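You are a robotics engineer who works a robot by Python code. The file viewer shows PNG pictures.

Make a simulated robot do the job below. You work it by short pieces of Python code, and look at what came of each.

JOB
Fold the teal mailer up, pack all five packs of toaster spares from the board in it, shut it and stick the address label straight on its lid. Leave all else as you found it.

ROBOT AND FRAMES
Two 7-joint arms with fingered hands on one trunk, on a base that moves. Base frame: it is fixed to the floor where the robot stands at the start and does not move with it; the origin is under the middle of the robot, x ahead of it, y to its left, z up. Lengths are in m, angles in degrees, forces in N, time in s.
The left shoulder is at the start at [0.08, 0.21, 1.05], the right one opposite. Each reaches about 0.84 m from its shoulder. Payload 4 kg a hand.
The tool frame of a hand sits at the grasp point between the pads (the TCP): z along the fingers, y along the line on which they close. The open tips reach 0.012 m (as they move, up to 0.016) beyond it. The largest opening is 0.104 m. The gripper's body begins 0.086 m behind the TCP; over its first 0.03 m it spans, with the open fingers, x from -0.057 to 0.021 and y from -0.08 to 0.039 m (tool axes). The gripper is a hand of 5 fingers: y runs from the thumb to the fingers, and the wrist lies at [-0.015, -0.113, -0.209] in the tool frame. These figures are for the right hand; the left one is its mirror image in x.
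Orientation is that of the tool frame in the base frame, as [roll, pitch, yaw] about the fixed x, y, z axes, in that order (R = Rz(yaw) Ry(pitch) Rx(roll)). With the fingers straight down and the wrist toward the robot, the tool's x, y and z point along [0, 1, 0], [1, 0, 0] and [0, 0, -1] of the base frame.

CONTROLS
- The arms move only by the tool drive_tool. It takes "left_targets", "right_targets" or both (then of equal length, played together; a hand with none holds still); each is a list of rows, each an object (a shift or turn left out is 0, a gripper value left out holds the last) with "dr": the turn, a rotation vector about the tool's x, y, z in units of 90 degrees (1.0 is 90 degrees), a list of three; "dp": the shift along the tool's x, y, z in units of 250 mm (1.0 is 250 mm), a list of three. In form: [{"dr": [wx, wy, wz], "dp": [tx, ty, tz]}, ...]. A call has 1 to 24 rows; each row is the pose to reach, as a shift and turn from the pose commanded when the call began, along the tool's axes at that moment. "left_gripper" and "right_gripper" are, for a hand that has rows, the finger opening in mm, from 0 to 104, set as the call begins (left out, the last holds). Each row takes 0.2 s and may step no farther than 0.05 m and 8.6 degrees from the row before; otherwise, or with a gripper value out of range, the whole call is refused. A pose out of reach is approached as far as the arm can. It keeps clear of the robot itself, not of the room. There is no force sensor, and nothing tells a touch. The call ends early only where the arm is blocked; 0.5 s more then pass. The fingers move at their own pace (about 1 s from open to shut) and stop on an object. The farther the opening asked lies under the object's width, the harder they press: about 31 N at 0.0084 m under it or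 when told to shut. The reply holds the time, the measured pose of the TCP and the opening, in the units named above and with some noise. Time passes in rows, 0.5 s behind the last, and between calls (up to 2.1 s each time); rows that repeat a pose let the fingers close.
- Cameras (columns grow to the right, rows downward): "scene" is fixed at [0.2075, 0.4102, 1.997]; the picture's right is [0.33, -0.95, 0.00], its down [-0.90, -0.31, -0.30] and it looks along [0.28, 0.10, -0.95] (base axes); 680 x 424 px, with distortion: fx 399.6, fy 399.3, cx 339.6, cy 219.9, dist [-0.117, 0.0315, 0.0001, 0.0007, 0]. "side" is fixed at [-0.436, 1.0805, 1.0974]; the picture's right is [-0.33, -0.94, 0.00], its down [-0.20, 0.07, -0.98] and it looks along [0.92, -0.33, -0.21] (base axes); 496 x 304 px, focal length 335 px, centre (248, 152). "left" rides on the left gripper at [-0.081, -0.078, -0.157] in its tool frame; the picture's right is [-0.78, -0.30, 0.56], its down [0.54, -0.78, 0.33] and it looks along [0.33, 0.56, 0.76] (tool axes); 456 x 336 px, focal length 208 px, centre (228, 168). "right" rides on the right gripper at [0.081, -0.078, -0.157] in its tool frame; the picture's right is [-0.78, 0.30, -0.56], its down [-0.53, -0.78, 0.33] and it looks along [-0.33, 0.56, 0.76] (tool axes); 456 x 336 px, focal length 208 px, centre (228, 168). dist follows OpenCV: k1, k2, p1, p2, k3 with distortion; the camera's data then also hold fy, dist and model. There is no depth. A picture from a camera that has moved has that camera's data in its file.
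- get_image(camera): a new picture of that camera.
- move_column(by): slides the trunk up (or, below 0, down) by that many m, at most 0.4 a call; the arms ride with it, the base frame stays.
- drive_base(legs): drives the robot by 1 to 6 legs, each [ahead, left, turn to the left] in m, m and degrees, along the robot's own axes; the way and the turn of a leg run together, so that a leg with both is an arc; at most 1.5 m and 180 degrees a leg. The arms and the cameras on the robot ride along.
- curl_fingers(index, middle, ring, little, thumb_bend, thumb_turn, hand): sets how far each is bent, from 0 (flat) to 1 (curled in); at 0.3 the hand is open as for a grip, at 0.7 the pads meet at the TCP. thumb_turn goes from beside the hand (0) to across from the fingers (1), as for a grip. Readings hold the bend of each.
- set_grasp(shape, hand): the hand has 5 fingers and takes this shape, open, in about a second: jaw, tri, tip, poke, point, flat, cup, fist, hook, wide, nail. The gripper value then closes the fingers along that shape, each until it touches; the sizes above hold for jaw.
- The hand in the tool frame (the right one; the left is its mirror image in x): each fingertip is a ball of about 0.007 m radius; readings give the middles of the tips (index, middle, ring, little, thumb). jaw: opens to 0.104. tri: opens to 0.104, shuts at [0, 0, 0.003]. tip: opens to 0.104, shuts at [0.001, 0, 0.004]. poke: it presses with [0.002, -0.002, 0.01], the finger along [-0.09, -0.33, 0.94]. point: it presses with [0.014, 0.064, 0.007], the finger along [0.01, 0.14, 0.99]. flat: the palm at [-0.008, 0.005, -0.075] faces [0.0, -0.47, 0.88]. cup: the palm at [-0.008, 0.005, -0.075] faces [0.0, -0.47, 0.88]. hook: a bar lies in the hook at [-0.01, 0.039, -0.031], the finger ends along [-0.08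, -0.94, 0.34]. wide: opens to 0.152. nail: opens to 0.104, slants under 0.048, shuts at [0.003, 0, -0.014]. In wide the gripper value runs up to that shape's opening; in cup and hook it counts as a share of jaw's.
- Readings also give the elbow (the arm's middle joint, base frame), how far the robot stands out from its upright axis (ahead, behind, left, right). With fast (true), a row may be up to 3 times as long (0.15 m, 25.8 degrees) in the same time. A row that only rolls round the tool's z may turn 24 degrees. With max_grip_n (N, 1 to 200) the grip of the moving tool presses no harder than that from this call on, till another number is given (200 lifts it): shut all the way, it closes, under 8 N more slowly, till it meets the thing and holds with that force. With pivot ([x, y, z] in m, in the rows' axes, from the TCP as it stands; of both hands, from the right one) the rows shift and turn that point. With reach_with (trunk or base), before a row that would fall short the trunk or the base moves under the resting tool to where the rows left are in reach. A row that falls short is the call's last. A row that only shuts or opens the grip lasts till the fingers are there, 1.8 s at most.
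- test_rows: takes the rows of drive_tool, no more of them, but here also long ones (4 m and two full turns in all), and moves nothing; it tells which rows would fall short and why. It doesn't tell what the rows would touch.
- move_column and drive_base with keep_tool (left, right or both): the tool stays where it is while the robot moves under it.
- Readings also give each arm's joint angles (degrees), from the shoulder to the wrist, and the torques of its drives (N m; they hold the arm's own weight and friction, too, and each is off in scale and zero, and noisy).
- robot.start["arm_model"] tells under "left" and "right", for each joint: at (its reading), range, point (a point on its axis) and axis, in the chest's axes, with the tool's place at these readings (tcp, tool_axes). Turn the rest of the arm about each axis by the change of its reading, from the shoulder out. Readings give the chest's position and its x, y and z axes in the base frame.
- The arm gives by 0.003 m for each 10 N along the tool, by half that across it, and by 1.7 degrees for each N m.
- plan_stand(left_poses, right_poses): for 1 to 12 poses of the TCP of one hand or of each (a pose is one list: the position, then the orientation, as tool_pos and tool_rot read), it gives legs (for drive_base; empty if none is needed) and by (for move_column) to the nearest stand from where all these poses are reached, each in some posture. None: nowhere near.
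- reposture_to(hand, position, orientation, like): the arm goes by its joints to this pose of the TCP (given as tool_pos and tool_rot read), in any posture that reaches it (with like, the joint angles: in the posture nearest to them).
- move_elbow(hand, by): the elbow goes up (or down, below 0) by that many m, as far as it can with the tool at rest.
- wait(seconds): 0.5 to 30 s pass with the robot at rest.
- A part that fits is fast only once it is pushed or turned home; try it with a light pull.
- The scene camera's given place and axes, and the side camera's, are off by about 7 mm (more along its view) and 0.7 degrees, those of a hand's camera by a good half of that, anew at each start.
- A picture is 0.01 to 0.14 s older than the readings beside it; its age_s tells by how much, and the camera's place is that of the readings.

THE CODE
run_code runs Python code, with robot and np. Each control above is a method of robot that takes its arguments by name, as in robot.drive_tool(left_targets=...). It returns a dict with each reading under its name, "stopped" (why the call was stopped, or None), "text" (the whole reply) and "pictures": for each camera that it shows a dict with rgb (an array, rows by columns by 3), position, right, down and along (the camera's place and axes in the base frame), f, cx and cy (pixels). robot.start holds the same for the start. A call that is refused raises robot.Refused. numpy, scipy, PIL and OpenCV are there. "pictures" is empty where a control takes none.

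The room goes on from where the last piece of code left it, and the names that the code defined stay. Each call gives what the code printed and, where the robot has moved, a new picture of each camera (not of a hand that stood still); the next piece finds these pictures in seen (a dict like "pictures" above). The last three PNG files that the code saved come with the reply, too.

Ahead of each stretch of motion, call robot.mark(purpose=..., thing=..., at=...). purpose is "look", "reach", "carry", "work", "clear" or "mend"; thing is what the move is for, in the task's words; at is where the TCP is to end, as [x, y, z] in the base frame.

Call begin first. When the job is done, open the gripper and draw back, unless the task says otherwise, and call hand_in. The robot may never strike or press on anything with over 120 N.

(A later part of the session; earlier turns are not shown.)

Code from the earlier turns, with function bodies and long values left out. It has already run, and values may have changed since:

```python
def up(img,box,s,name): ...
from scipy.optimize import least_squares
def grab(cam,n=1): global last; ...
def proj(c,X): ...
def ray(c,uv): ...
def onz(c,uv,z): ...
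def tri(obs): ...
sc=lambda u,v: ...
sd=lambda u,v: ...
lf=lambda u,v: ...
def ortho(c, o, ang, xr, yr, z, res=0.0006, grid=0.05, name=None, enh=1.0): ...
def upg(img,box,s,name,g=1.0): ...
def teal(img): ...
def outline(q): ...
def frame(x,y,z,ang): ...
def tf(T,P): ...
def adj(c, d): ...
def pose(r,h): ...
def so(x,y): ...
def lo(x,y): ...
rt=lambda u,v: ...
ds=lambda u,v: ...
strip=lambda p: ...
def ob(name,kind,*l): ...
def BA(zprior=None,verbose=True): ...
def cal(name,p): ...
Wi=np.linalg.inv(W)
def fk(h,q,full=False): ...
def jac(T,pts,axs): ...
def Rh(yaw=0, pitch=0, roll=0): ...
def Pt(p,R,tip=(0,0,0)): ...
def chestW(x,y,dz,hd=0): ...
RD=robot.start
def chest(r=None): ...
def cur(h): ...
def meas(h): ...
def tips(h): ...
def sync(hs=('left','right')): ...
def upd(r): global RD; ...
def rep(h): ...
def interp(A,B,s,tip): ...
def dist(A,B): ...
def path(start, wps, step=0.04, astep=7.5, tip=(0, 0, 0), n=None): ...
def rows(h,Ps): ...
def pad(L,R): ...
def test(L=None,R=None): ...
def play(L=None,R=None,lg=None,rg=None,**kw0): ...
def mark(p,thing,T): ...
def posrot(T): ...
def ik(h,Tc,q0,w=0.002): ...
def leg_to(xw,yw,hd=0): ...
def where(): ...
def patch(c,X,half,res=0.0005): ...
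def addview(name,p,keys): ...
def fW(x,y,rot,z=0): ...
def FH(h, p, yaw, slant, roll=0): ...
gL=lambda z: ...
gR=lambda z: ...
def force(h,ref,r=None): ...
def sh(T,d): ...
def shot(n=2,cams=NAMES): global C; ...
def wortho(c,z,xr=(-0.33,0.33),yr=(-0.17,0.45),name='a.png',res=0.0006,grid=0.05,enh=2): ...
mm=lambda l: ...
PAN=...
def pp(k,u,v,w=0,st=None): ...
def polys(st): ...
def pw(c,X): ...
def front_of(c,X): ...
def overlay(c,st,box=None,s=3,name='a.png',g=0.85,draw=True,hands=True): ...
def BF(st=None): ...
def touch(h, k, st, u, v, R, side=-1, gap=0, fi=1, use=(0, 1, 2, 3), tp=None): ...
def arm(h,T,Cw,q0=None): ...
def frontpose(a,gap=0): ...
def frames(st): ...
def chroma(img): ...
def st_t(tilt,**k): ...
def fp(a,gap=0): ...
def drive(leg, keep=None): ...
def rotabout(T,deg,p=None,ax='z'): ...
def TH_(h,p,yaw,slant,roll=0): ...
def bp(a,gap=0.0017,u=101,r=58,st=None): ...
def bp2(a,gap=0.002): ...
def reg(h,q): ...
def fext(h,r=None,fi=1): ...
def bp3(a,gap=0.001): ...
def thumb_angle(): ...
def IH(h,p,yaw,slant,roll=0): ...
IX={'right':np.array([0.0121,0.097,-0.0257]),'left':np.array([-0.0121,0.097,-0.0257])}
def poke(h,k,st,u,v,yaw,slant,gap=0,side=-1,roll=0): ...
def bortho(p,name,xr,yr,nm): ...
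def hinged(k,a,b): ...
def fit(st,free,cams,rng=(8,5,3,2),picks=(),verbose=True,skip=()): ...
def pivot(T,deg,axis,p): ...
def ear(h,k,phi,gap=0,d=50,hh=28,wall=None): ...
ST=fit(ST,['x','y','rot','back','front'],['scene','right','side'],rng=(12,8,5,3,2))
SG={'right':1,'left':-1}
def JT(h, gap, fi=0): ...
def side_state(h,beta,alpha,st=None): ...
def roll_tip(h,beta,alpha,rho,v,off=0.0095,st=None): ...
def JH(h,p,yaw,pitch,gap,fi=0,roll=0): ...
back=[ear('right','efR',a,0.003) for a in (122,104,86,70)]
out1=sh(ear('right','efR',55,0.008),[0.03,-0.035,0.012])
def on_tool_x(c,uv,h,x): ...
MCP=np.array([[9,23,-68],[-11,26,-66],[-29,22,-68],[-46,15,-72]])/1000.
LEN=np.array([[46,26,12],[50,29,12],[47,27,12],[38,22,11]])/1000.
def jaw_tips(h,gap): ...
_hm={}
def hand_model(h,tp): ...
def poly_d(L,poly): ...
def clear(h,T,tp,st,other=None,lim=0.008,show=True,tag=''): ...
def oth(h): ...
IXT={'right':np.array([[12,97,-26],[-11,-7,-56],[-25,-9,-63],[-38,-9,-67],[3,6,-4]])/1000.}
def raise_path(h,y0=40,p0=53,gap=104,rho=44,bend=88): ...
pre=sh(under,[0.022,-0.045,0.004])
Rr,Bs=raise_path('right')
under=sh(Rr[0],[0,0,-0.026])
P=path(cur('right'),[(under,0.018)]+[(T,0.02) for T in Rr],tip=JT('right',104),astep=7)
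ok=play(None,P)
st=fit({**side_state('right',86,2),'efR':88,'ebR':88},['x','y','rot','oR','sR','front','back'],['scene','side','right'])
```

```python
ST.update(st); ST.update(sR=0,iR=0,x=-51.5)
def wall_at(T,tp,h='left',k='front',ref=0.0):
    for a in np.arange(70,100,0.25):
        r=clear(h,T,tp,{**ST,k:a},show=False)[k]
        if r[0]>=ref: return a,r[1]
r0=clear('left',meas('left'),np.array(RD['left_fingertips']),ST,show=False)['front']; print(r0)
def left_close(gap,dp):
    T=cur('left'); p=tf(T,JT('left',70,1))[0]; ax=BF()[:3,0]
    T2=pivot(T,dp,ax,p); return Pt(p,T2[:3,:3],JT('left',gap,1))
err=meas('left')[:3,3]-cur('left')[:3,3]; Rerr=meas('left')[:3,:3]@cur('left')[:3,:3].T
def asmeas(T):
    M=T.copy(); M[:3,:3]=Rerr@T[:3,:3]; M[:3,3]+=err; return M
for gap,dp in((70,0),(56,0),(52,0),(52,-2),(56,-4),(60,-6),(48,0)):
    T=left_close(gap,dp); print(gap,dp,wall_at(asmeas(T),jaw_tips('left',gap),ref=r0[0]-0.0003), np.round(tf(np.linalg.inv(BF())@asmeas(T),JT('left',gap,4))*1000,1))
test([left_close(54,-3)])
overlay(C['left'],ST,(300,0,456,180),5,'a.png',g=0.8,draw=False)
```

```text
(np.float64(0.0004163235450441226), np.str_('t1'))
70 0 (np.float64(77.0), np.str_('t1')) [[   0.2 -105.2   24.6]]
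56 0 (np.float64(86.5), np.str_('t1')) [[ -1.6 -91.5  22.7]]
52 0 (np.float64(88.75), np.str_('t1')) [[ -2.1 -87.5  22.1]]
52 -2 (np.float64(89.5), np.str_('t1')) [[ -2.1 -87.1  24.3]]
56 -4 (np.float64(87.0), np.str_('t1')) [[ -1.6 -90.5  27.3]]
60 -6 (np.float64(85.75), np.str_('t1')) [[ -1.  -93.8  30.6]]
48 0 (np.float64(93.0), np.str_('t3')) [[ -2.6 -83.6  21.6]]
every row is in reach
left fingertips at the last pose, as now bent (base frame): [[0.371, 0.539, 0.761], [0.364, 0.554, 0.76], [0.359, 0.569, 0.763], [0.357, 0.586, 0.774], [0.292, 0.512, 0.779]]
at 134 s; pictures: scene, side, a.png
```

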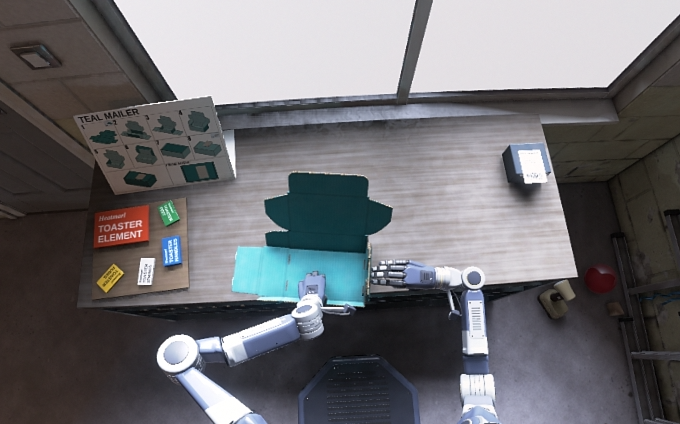

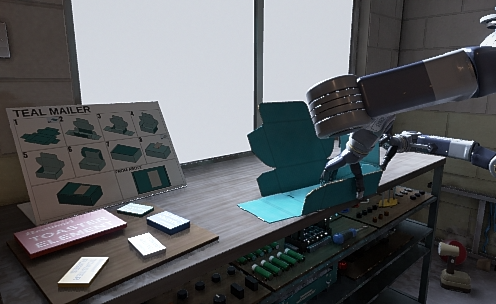

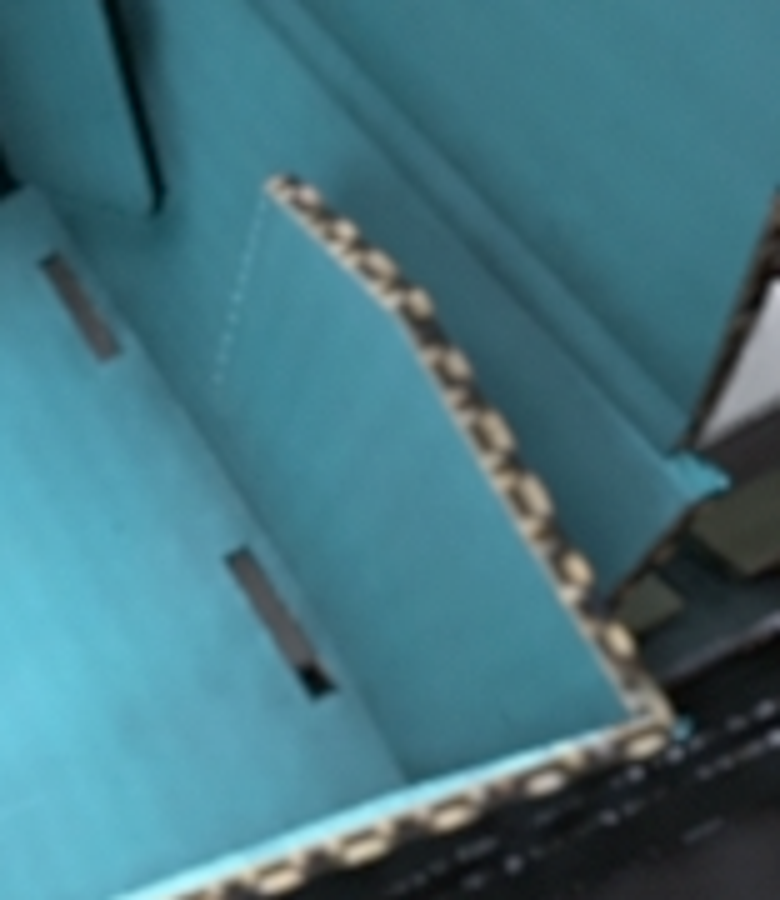

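```python
T=left_close(53,-1)
mark('work','front wall of the mailer: hold it upright',T)
play([T,T],lg=53)
rep('left'); print(fext('left'),fext('right'))
shot(2)
st=fit({**ST,'front':88},['x','y','rot','oR','front','back'],['scene','side','right'])
overlay(C['left'],st,(0,0,456,336),2,'a.png',g=0.7)
overlay(C['right'],st,(80,60,300,300),4,'b.png',g=0.8)
overlay(C['side'],st,(210,60,440,240),4,'c.png',g=0.8)
```

```text
left t 134.6 tcp [-64.7   7.5  18.6] err [2.  1.8 6.1] [1.2 0.4 0.1] gap 0.0404 bend [0.62, 0.54, 0.51, 0.51, 0.57, 1.0]
   q [41.3, 73.2, -106.6, 106.0, 41.5, -68.6, 79.0] tau [1.29, 7.97, 1.77, -0.89, -0.4, -0.05, 0.26] elbow [-0.38 -0.16  0.29]
   tips [[-60.2, 27.1, 13.7], [-75.6, 36.4, 11.2], [-91.2, 40.0, 11.5], [-107.2, 43.6, 22.9], [-63.8, -12.9, 20.9]]
[ 1.2 -4.1  9.9] [ 3.7  0.2 -1.3]
fit 574 med 0.62 {'x': (-54.7, 0.3), 'y': (75.6, 0.2), 'rot': (-5.6, 0.1), 'oR': (87.7, 0.3), 'front': (92.0, 0.4), 'back': (59.5, 0.1)}
at 135 s; pictures: scene, left, side, a.png, b.png, c.png
```

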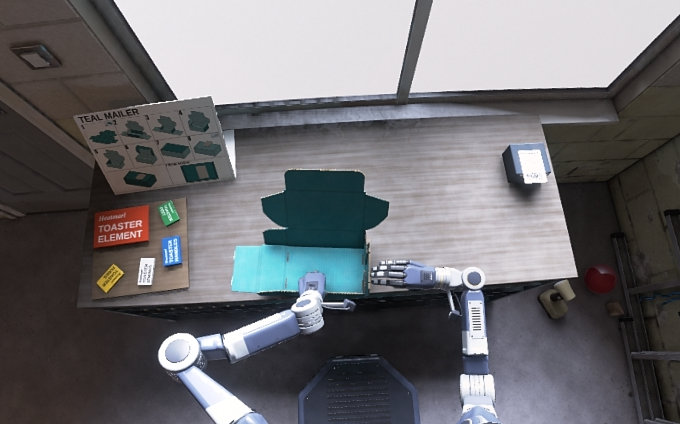

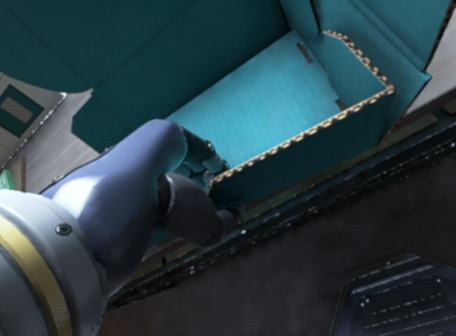

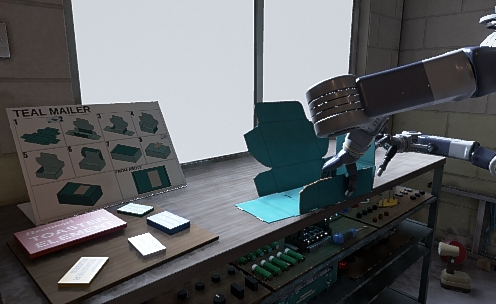

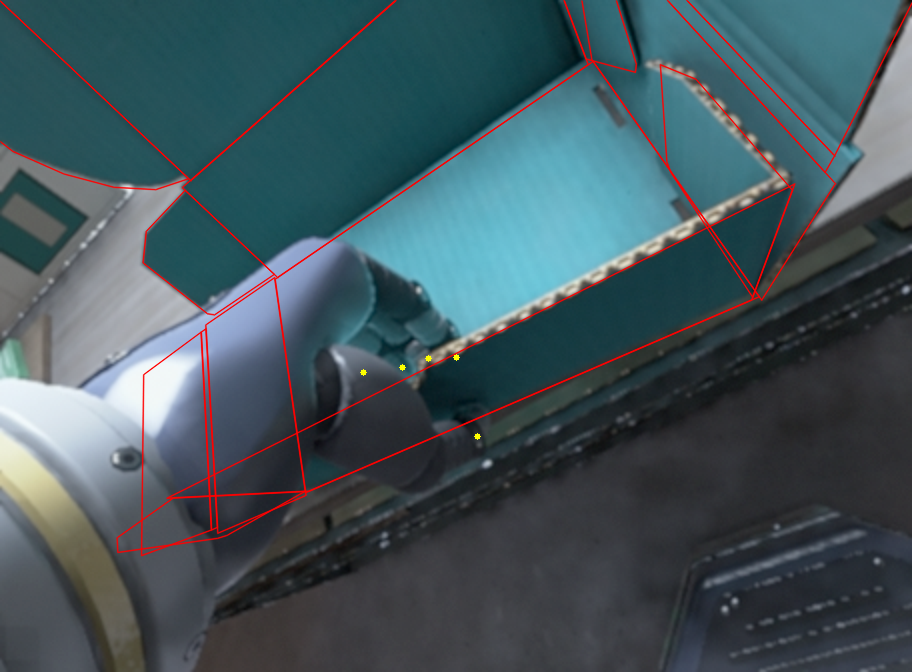

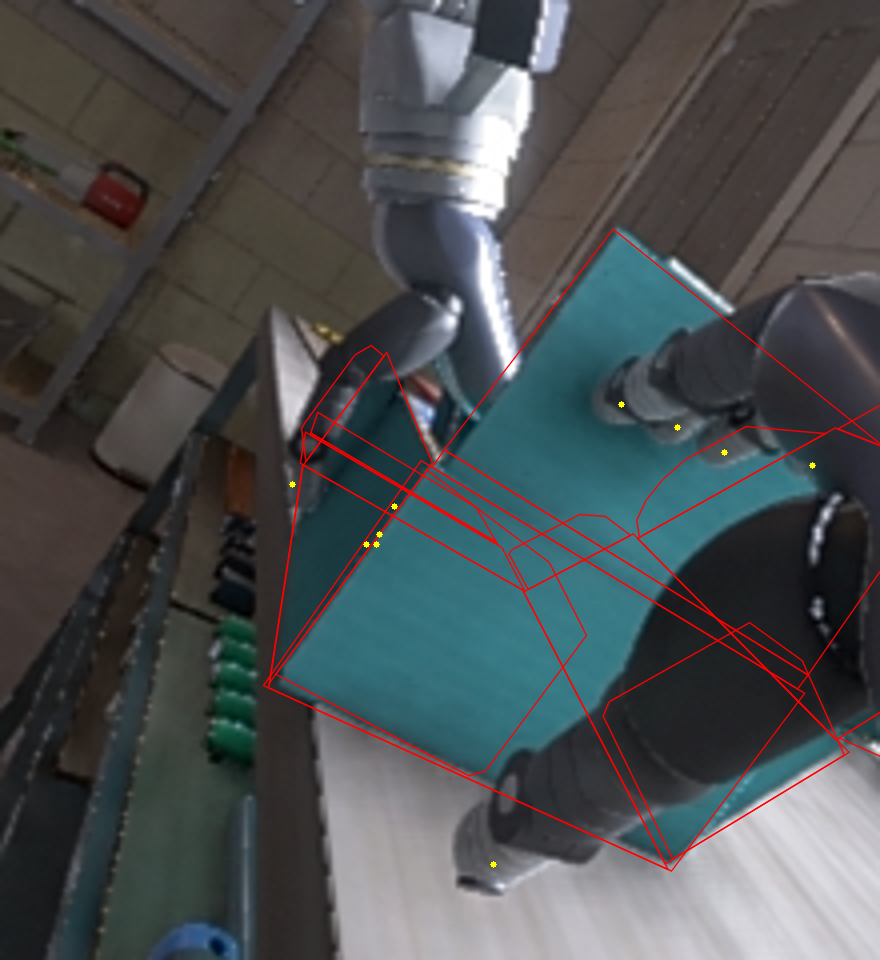

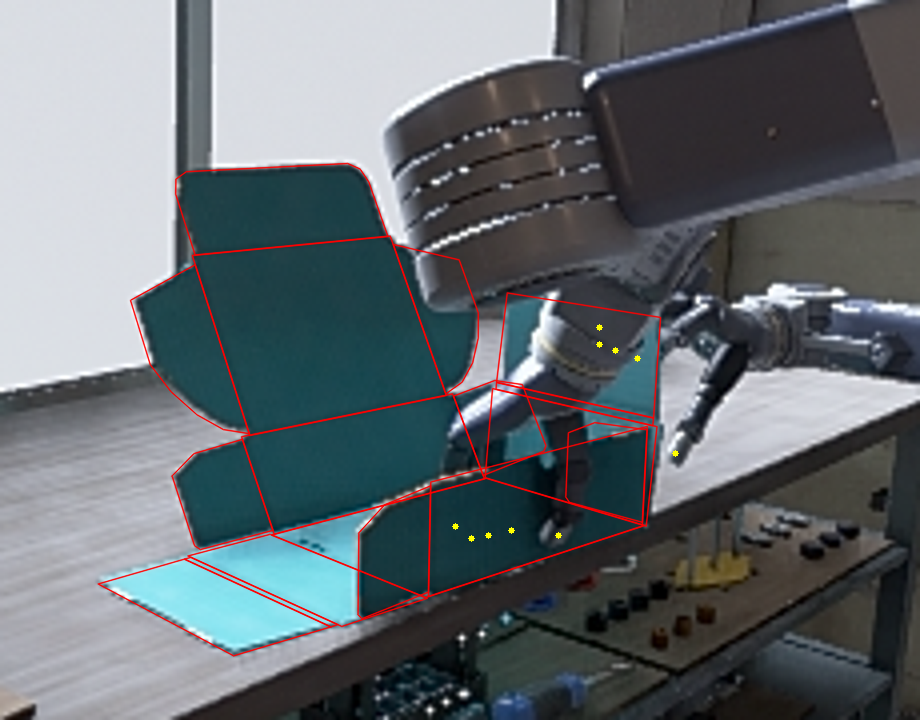

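```python
shot(2)
st=fit(st,['x','y','rot','oR','front','back'],['scene','side','right'])
st2=fit(st,['x','y','rot','oR','front','back'],['left','scene'],rng=(5,3,2))
ST.update(st)
def inB(X): return np.round(tf(np.linalg.inv(BF()),X)*1000,1)
print(inB(tips('right')).tolist()); print(inB(tips('left')).tolist())
G=76
Al=np.linspace(0,50,8)
Rl=[JH('right',roll_tip('right',91,a,np.interp(a,[0,50],[40,48]),np.interp(a,[0,50],[-38,-30]),0.009),90,53,G) for a in Al]
for T,a in zip(Rl,Al):
    print(round(a),inB(tf(T,jaw_tips('right',G)[[0,4]])).tolist(),end=' ')
    clear('right',T,jaw_tips('right',G),side_state('right',90,a),oth('right'),lim=0.012)
test(None,Rl)
```

```text
fit 574 med 0.62 {'x': (-54.7, 0.3), 'y': (75.7, 0.2), 'rot': (-5.6, 0.1), 'oR': (87.7, 0.2), 'front': (91.9, 0.4), 'back': (59.5, 0.1)}
fit 286 med 0.51 {'x': (-52.3, 0.3), 'y': (76.4, 0.1), 'rot': (-5.5, 0.1), 'oR': (88.8, 0.2), 'front': (92.4, 0.2), 'back': (60.4, 0.1)}
[[143.9, -45.6, 123.1], [141.9, -27.0, 126.9], [144.1, -11.4, 128.7], [162.4, 2.7, 138.8], [215.6, -41.3, 33.7]]
[[-0.7, -48.9, 13.7], [-16.9, -41.1, 11.2], [-32.7, -39.0, 11.5], [-49.0, -37.0, 22.9], [-0.3, -89.0, 20.9]]
0 [[129.8, -38.0, 124.9], [184.8, -32.0, 53.7]]  iR:-3(m2)
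7 [[124.2, -36.9, 126.8], [179.2, -30.9, 55.5]]  iR:-3(i3)
14 [[118.2, -35.7, 127.9], [173.2, -29.7, 56.6]]  iR:-3(i3)
21 [[112.1, -34.6, 128.2], [167.0, -28.6, 56.9]]  iR:-3(i3)
29 [[105.7, -33.4, 127.7], [160.7, -27.4, 56.5]]  iR:-4(i3)
36 [[99.4, -32.3, 126.4], [154.4, -26.3, 55.2]]  iR:-4(i3)
43 [[93.2, -31.1, 124.3], [148.1, -25.1, 53.0]]  iR:-4(i3)
50 [[87.1, -30.0, 121.3], [142.1, -24.0, 50.0]]  efR:10(t3) oR:9(t3) iR:-4(i3)
every row is in reach
right fingertips at the last pose, as now bent (base frame): [[0.394, 0.46, 0.887], [0.41, 0.468, 0.891], [0.426, 0.471, 0.893], [0.446, 0.459, 0.903], [0.421, 0.395, 0.797]]
at 135 s; pictures: scene, side
```

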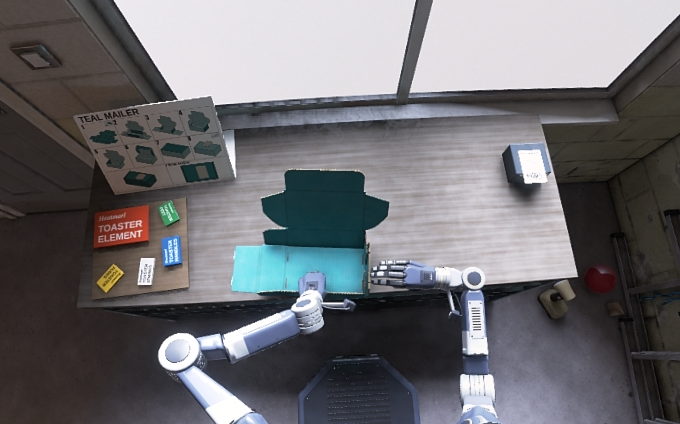

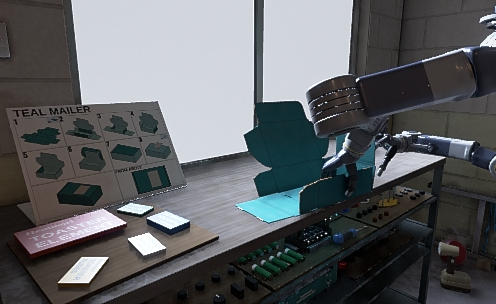

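```python
ST.update(x=-53.3,y=76.0,rot=-5.55)
G=80
Al=np.linspace(0,50,8)
Rl=[JH('right',roll_tip('right',91,a,np.interp(a,[0,50],[38,46]),np.interp(a,[0,50],[-44,-38]),0.011),90,54,G) for a in Al]
mark('work','right side wall of the mailer: roll the inner wall over',Rl[-1])
ok=play(None,Rl,rg=G)
rep('right'); rep('left'); print(fext('right'),fext('left'))
shot(2)
st=fit({**side_state('right',90,50),'efR':90,'ebR':105},['x','y','rot','oR','sR','iR','front','back','ebR'],['scene','side','right','left'])
overlay(C['left'],st,(228,0,456,200),4,'a.png',g=0.7,draw=False)
overlay(C['right'],st,(80,40,340,300),3.5,'b.png',g=0.8)
overlay(C['side'],st,(270,80,440,220),5,'c.png',g=0.8)
```

```text
right t 136.8 tcp [63.1 33.3 85.2] err [-0.7  0.8 -0.7] [ 0.1  0.2 -0. ] gap 0.0829 bend [0.39, 0.35, 0.4, 0.41, 0.39, 0.99]
   q [34.1, 28.0, -43.1, 68.4, 109.9, -80.2, -90.6] tau [-2.4, 5.9, 1.47, 6.36, 0.58, -0.11, -0.17] elbow [ 0.33 -0.28  0.1 ]
   tips [[30.6, 30.5, 121.6], [29.4, 47.5, 125.8], [38.6, 63.2, 123.3], [50.7, 77.2, 131.2], [88.8, 31.2, 45.1]]
left t 136.8 tcp [-65.    6.5  21.6] err [1.6 0.8 9.1] [1.  0.1 0.2] gap 0.0539 bend [0.49, 0.5, 0.49, 0.5, 0.5, 1.0]
   q [41.5, 73.3, -106.4, 106.0, 41.9, -68.5, 78.7] tau [0.26, 7.39, 0.96, -1.97, -0.4, 0.1, 0.16] elbow [-0.38 -0.16  0.29]
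   tips [[-58.9, 40.6, 12.9], [-75.4, 39.7, 13.0], [-91.8, 39.1, 14.2], [-109.3, 43.7, 25.1], [-65.4, -27.7, 23.8]]
[5.2 0.1 1.4] [-0.4 -7.  15. ]
fit 762 med 0.67 {'x': (-59.2, 0.2), 'y': (85.4, 0.1), 'rot': (-4.0, 0.1), 'oR': (86.5, 0.4), 'sR': (64.2, 4.4), 'iR': (-14.5, 4.4), 'front': (84.2, 0.2), 'back': (59.7, 0.1), 'ebR': (160.0, 1.9)}
at 137 s; pictures: scene, right, left, side, a.png, b.png, c.png
```

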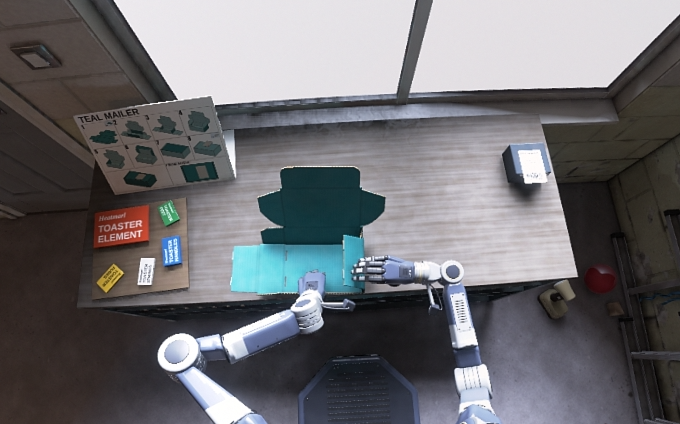

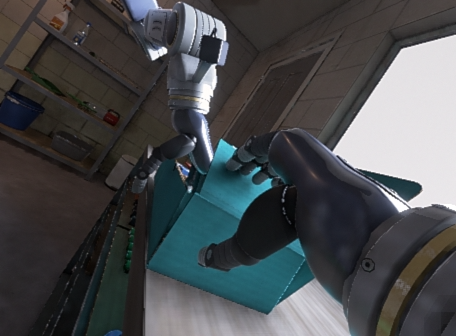

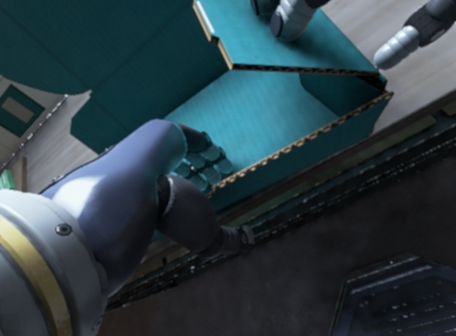

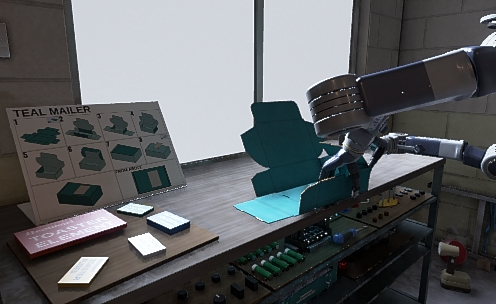

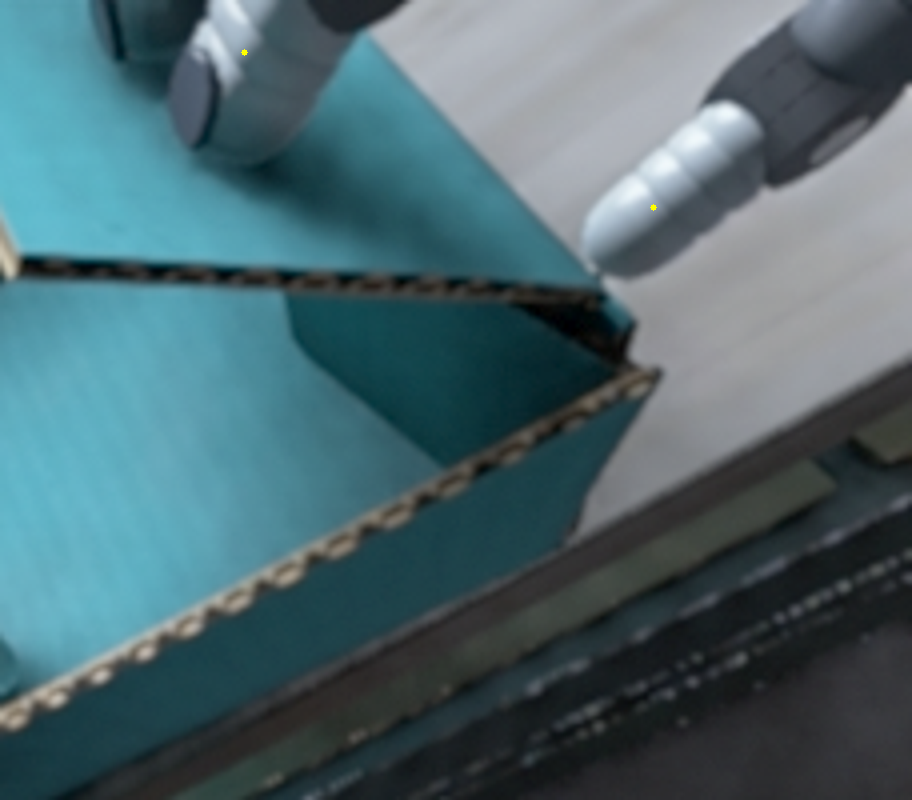

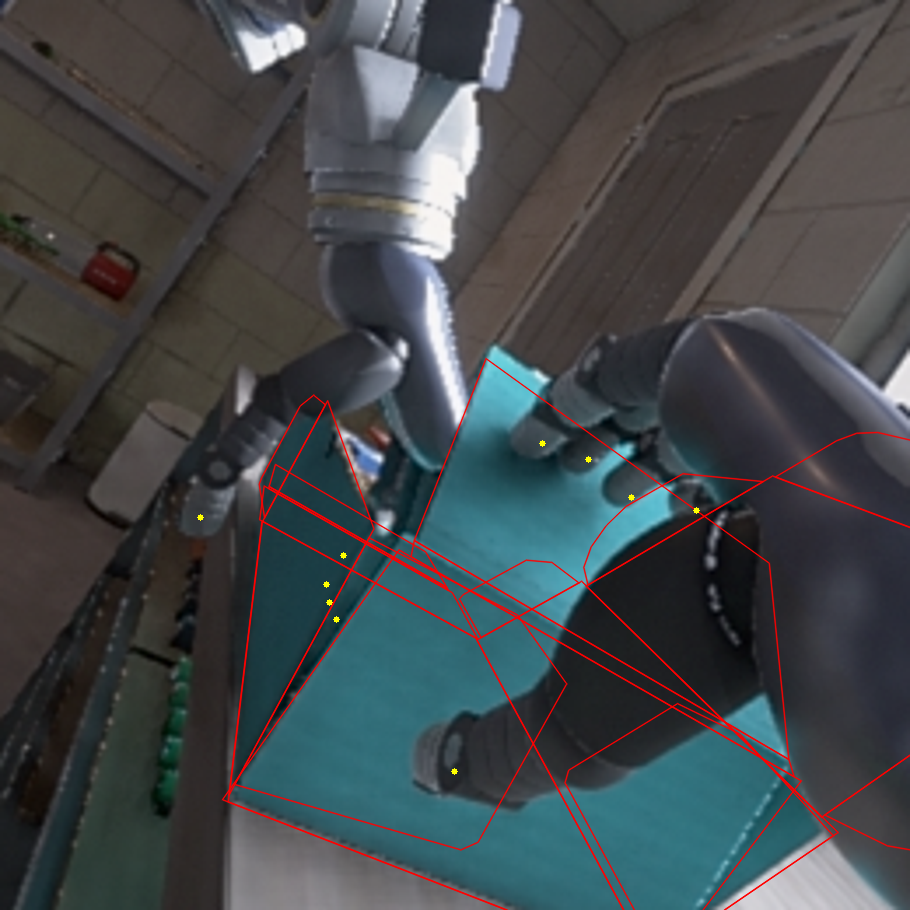

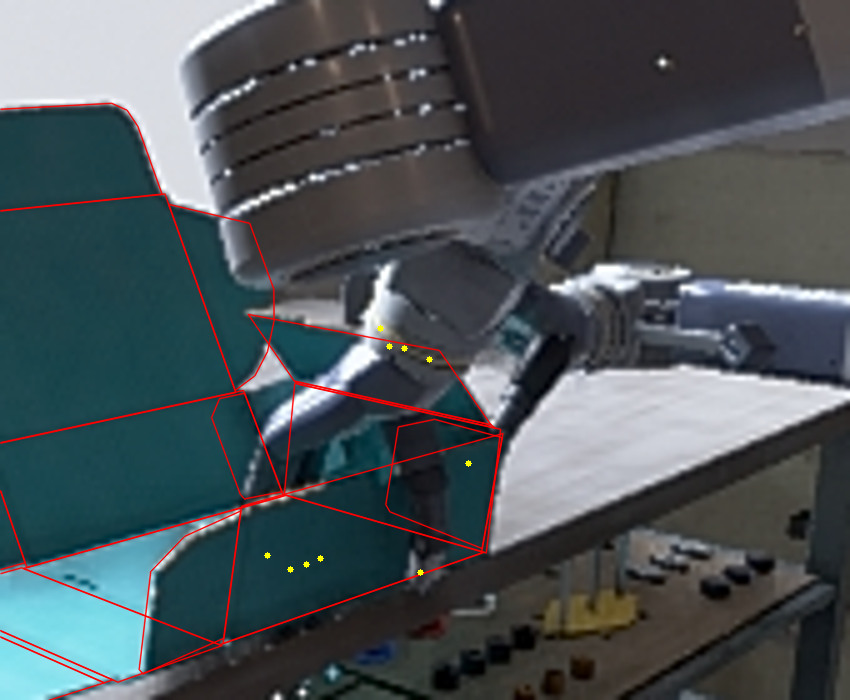

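```python
shot(3)
s0={**st,'ebR':112,'efR':90,'sR':27,'iR':23,'oR':89}
for cams in (['scene','side','right'],['left','scene','side']):
    s1=fit(s0,['x','y','rot','oR','iR','front','back'],cams,rng=(6,4,3,2),skip=('ebR',))
    if cams[0]=='scene': sa=s1
overlay(C['left'],s1,(170,0,420,200),3.6,'a.png',g=0.7)
overlay(C['right'],sa,(130,120,260,290),6,'b.png',g=0.6,draw=False)
overlay(C['scene'],sa,(300,200,420,310),8,'c.png',g=0.7)
```

```text
fit 659 med 0.64 {'x': (-59.2, 0.2), 'y': (85.2, 0.2), 'rot': (-3.9, 0.1), 'oR': (86.5, 0.3), 'iR': (24.4, 0.7), 'front': (83.9, 0.3), 'back': (59.7, 0.1)}
fit 566 med 0.67 {'x': (-56.5, 0.2), 'y': (85.6, 0.1), 'rot': (-3.7, 0.1), 'oR': (92.9, 0.2), 'iR': (16.2, 0.3), 'front': (83.8, 0.1), 'back': (60.0, 0.1)}
at 137 s; pictures: a.png, b.png, c.png
```

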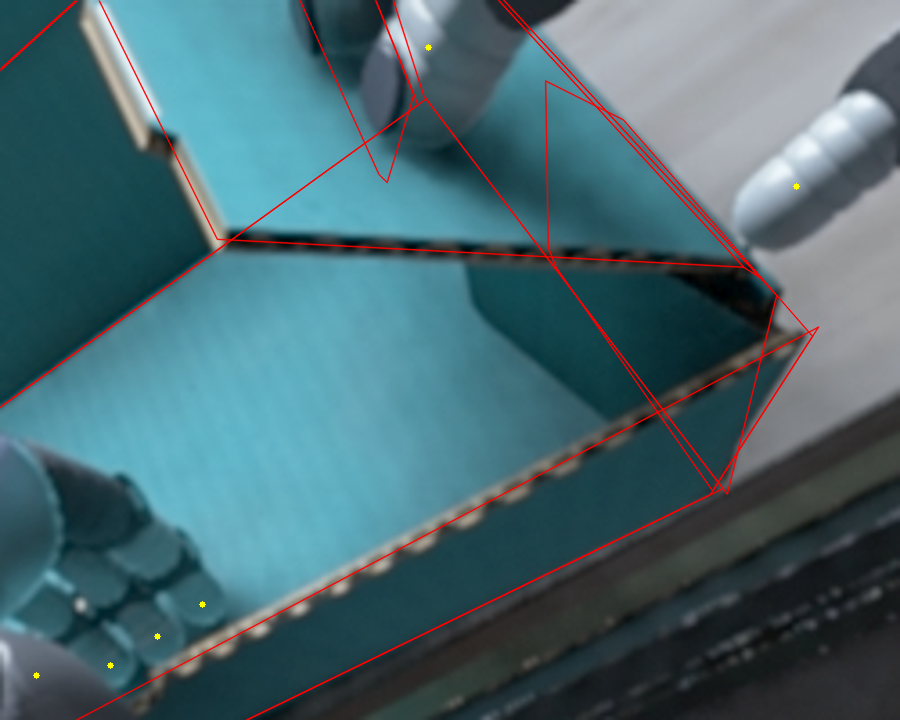

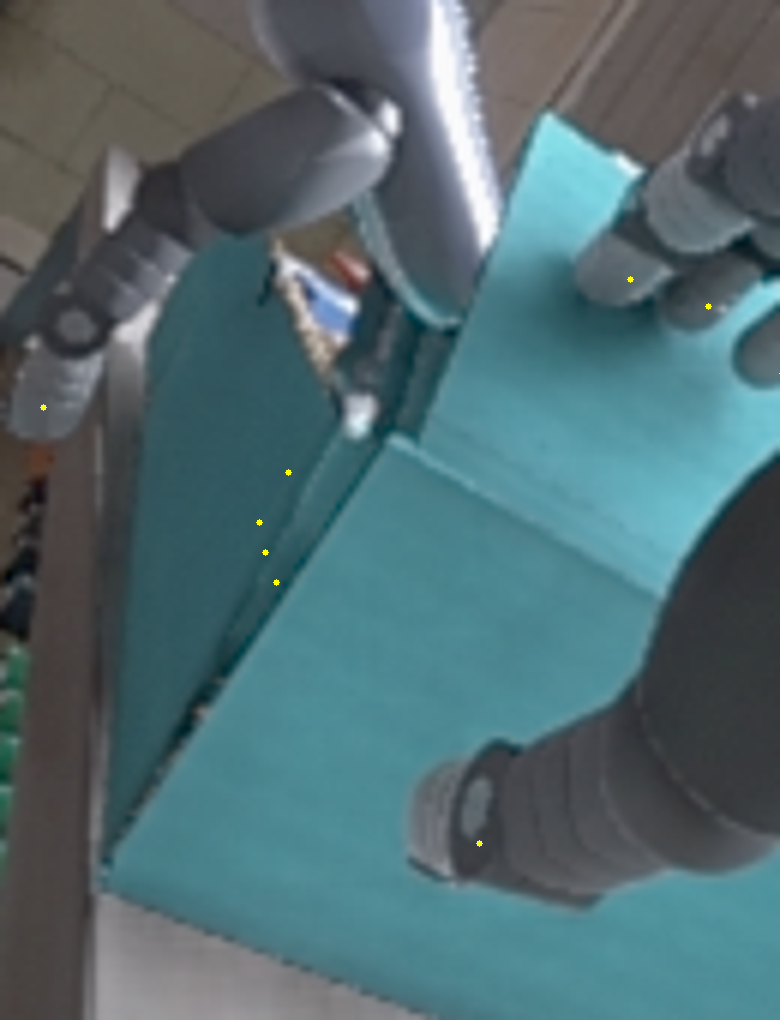

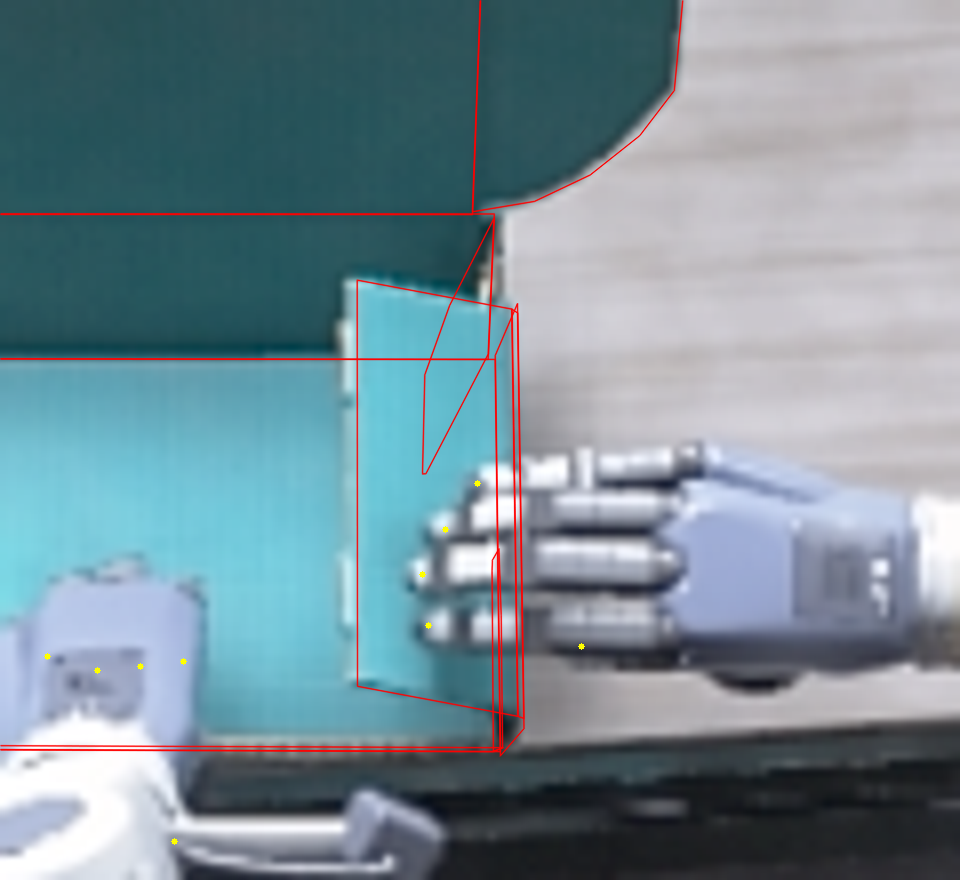

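```python
ST.update(sa); ST.update(x=-59.5,y=85.3,rot=-3.85,oR=91,sR=27,iR=19,ebR=98,efR=110)
def shB(T,d): return sh(T,BF()[:3,:3]@(np.array(d,float)/1000))
T=shB(cur('right'),[-3,2,-9])
mark('work','right side wall of the mailer: roll the inner wall over',T)
play(None,path(cur('right'),[T],step=0.005))
rep('right'); print(fext('right'),fext('left'))
shot(2)
s1=fit({**ST,'iR':29},['x','y','rot','oR','iR','front','back'],['scene','side','right'],rng=(6,4,3,2),skip=('ebR','efR'))
print(inB(tips('right')).tolist())
overlay(C['left'],s1,(170,0,420,200),3.6,'a.png',g=0.7)
overlay(C['right'],s1,(130,120,260,290),6,'b.png',g=0.6,draw=False)
overlay(C['scene'],s1,(300,200,420,310),8,'c.png',g=0.7)
```

```text
right t 137.9 tcp [59.6 33.9 76.9] err [-1.4 -0.8  0. ] [0.2 0.2 0.4] gap 0.0804 bend [0.4, 0.39, 0.4, 0.41, 0.39, 0.99]
   q [32.9, 28.2, -42.8, 66.3, 110.4, -80.0, -92.6] tau [-0.63, 5.77, 1.31, 6.7, 0.22, 0.03, -0.08] elbow [ 0.33 -0.27  0.1 ]
   tips [[28.5, 30.7, 113.0], [29.5, 47.0, 113.8], [34.9, 63.6, 115.0], [46.8, 77.7, 123.0], [85.3, 32.1, 36.8]]
[2.5 0.4 2.5] [ 0.2 -3.5 13.9]
fit 639 med 0.65 {'x': (-57.4, 0.2), 'y': (84.4, 0.2), 'rot': (-3.9, 0.1), 'oR': (87.9, 0.4), 'iR': (33.0, 0.7), 'front': (84.0, 0.4), 'back': (59.8, 0.1)}
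[[91.5, -48.6, 113.0], [91.4, -32.2, 113.8], [95.6, -15.3, 115.0], [106.6, -0.5, 123.0], [148.0, -43.3, 36.8]]
at 138 s; pictures: scene, right, side, a.png, b.png, c.png
```

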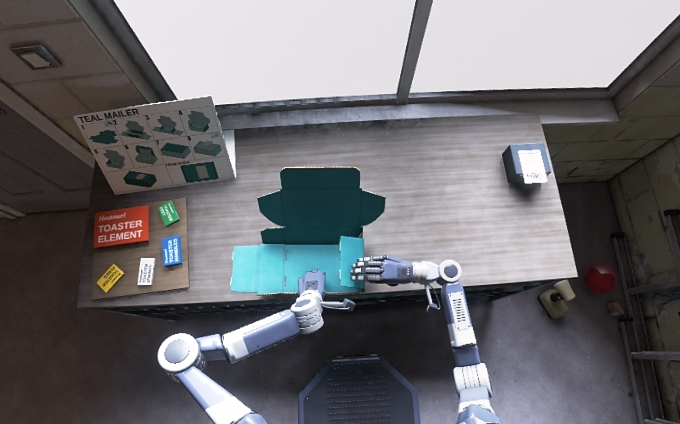

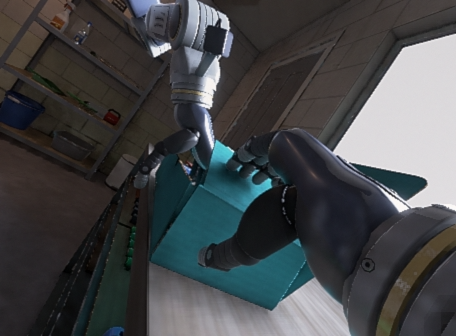

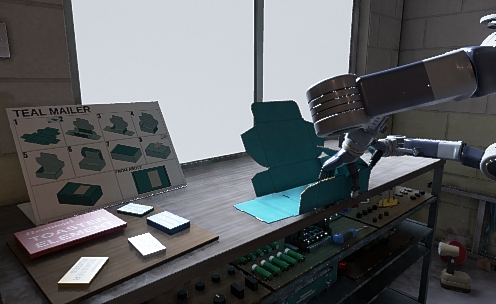

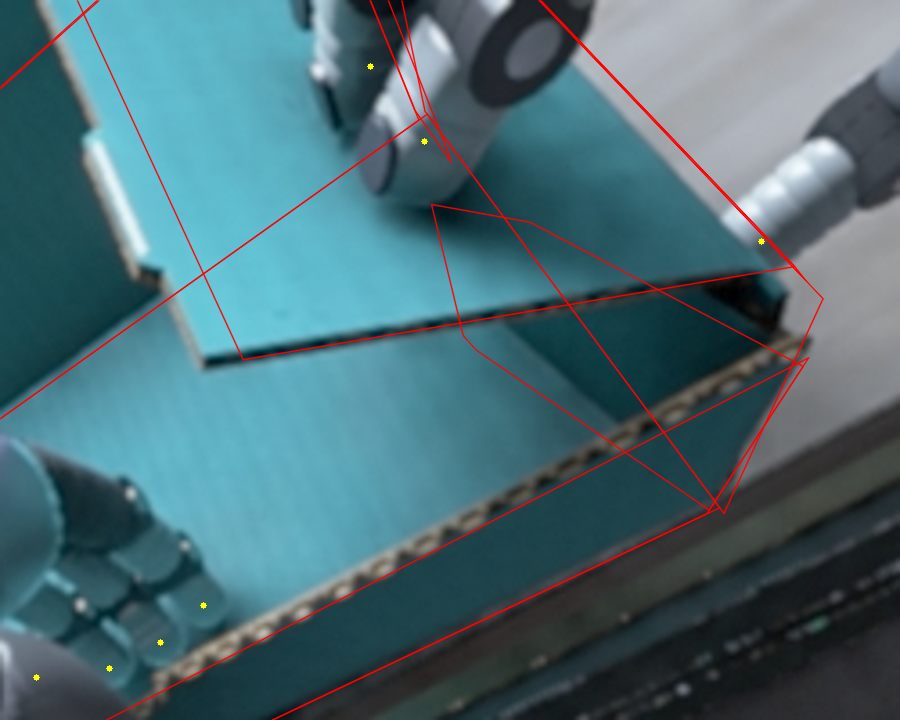

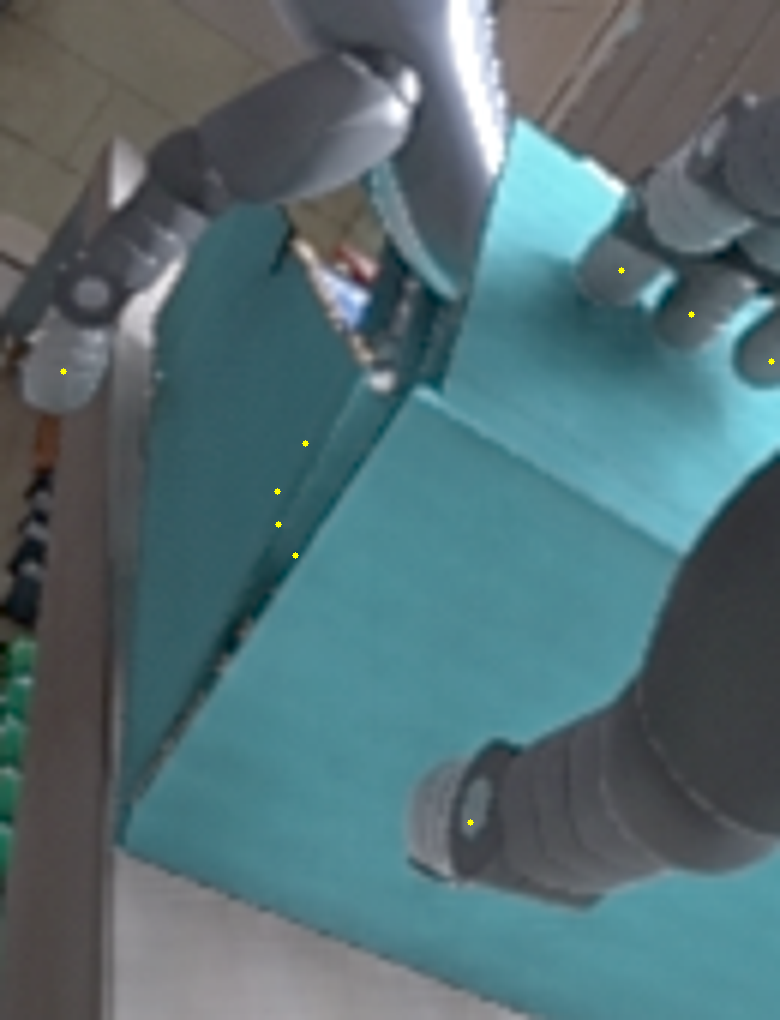

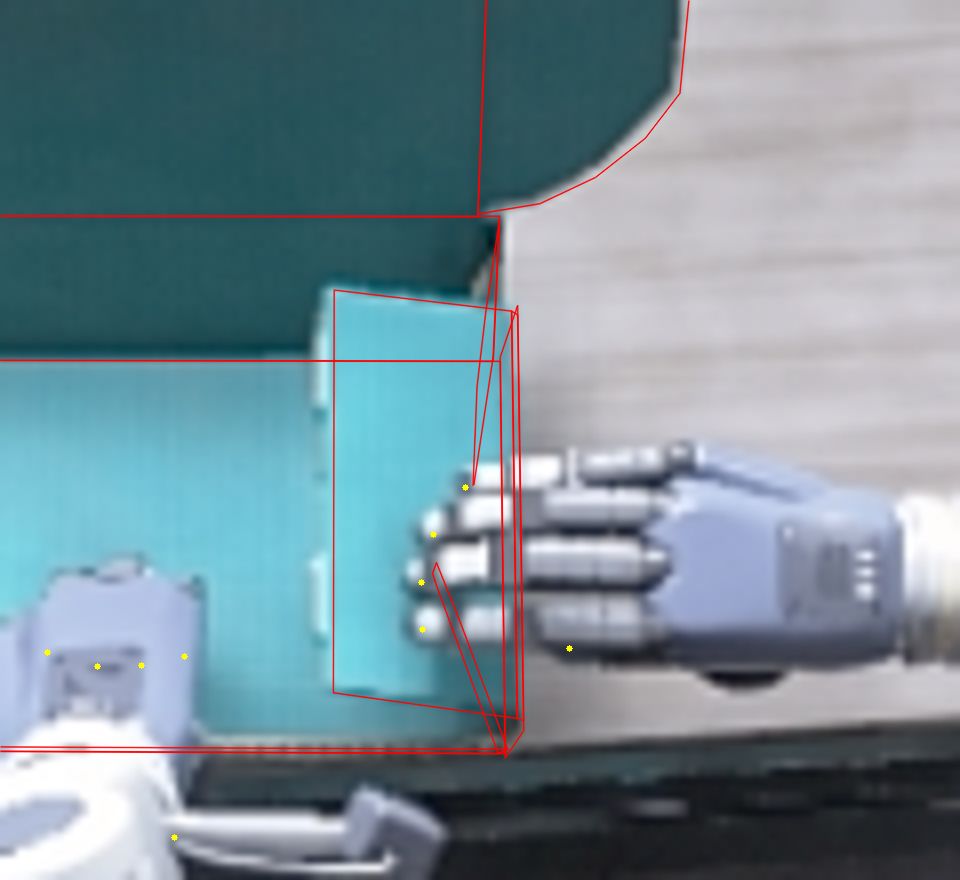

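```python
s2=fit({**s1,'oR':91,'efR':105,'ebR':108,'x':-59},['x','y','rot','oR','iR','front','back','efR'],['scene','side','left'],rng=(6,4,3,2),skip=('ebR',))
ST.update(s2)
def hook_top(h,st,u,pitch,gap,depth=0.020,back=0.0,yaw=0):
    # middle fingertip hangs behind the tuck's top edge
    E=pp('tuck',u,377,0,st); R=Rh(st['rot']+yaw,pitch,0); tp=jaw_tips(h,gap); ey=BF(st)[:3,1]
    T=Pt(E+[0,0,-depth]+ey*0.02,R,tp[1])
    for _ in range(4):
        d=clear(h,T,tp,st,show=False)['tuck'][0]; T=sh(T,-ey*(d-back))
    return T
Gl=64
Hk=[hook_top('left',{**ST,'back':a},45,22,Gl,yaw=-8) for a in np.linspace(60,86,6)]
over=sh(hook_top('left',ST,45,22,Gl,back=0.014,yaw=-8),[0,0,0.04]); beh=hook_top('left',ST,45,22,Gl,back=0.010,yaw=-8)
up1=sh(cur('left'),[0,0,0.035]); up2=sh(cur('left'),[0,0.003,0.10])
mid=Pt(tf(BF(),[0.025,0.06,0.285])[0],Rh(ST['rot']-8,18,0),JT('left',Gl,1))
Lp=path(cur('left'),[(up1,0.018),(up2,0.035),(mid,0.047),(over,0.04),(beh,0.02)])
print(len(Lp)); test(Lp+Hk)
for i,T in enumerate(Lp): clear('left',T,jaw_tips('left',Gl),ST,oth('left'),lim=0.015,tag=str(i))
for T,a in zip(Hk,np.linspace(60,86,6)): clear('left',T,jaw_tips('left',Gl),{**ST,'back':a},oth('left'),lim=0.02,tag=str(a))
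Cw=Wi@chest(RD)
for T in (mid,over,Hk[-1]): arm('left',T,Cw,RD['left_joint angles'])
overlay(C['left'],ST,(170,0,420,200),3.6,'a.png',g=0.7)
```

```text
fit 590 med 0.65 {'x': (-56.3, 0.2), 'y': (86.3, 0.1), 'rot': (-3.7, 0.1), 'oR': (91.3, 0.2), 'iR': (29.5, 0.3), 'front': (84.1, 0.2), 'back': (60.1, 0.2), 'efR': (152.1, 0.7)}
16
every row is in reach
left fingertips at the last pose, as now bent (base frame): [[0.523, 0.524, 1.038], [0.516, 0.54, 1.037], [0.513, 0.556, 1.042], [0.507, 0.571, 1.053], [0.457, 0.517, 1.013]]
0 base:10(m3) table:11(m3)
1 
2 
3 
4 
5 
6 
7 
8 
9 
10 
11 tuck:10(i3)
12 
13 tuck:5(t3)
14 tuck:9(t3)
15 lid:13(t3) tuck:10(i2)
60.0 tuck:0(l3)
65.2 tuck:0(l3)
70.4 tuck:0(l3)
75.6 tuck:0(l3)
80.8 tuck:0(l3)
86.0 tuck:0(l3)
left [ 34.  85. -71. 106.  43. -80.  57.] 0.0 elbow [-0.35 -0.13  0.34] wrist [-0.07 -0.06  0.44]
left [  7.  81. -56.  49.  35. -55.  28.] 0.0 elbow [-0.22 -0.08  0.32] wrist [-0.04  0.14  0.42]
left [ 27.  78. -69.  99.  33. -76.  53.] 0.0 elbow [-0.32 -0.11  0.3 ] wrist [-0.05 -0.03  0.42]
at 138 s; pictures: scene, side, a.png
```

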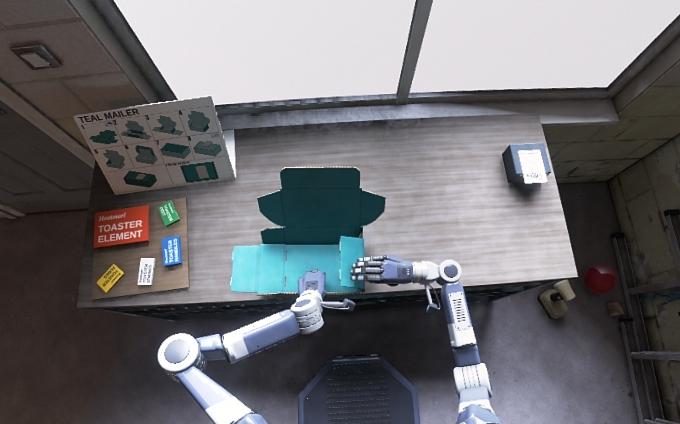

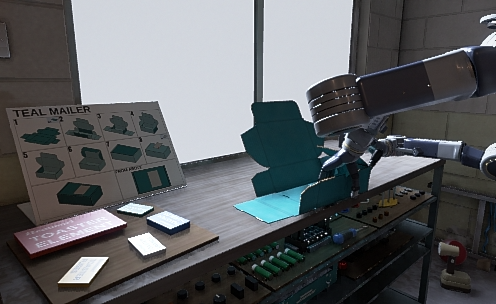

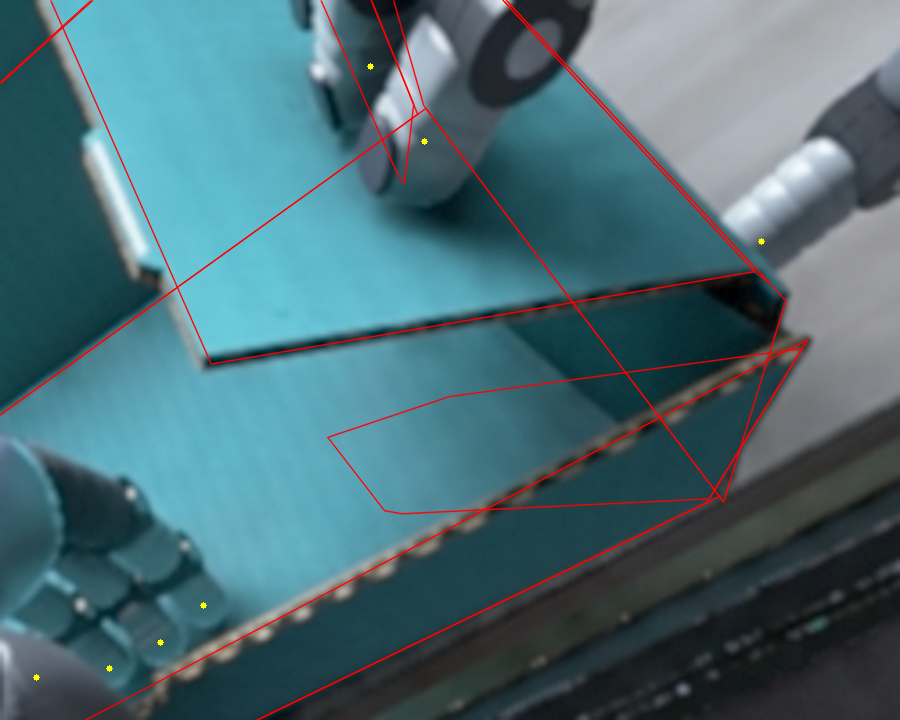

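```python
ST.update(efR=105,x=-57.5,y=85.8,rot=-3.8)
Lp=path(cur('left'),[(up1,0.018),(up2,0.035)])
mark('reach','lid of the mailer, to draw the back wall upright',up2)
play(Lp)
rep('left'); print(fext('right'),fext('left'))
shot(2)
s2=fit(ST,['x','y','rot','oR','iR','front','back'],['scene','side','left'],rng=(6,4,3,2),skip=('ebR','efR'))
overlay(C['left'],s2,(170,40,420,240),3.6,'a.png',g=0.7)
overlay(C['right'],s2,(130,120,260,290),6,'b.png',g=0.6,draw=False)
overlay(C['side'],s2,(270,120,400,230),7,'c.png',g=0.7,draw=False)
```

```text
left t 139.3 tcp [-67.3  10.8 115.1] err [-0.7  2.1  2.6] [0.1 0.1 0.1] gap 0.0529 bend [0.5, 0.49, 0.5, 0.5, 0.5, 1.0]
   q [41.2, 83.9, -93.4, 110.3, 57.9, -77.3, 74.5] tau [0.64, 10.95, 4.94, -0.06, -0.49, 0.09, 0.11] elbow [-0.38 -0.15  0.34]
   tips [[-60.8, 43.7, 106.0], [-77.9, 44.1, 104.4], [-94.0, 43.4, 107.2], [-111.5, 48.2, 118.0], [-67.8, -23.3, 117.8]]
[2.3 0.5 2.1] [ 1.9  0.9 -3.8]
fit 587 med 0.54 {'x': (-56.1, 0.3), 'y': (84.7, 0.2), 'rot': (-3.7, 0.1), 'oR': (90.3, 0.3), 'iR': (40.1, 1.0), 'front': (83.8, 0.2), 'back': (59.5, 0.1)}
at 139 s; pictures: scene, left, side, a.png, b.png, c.png
```

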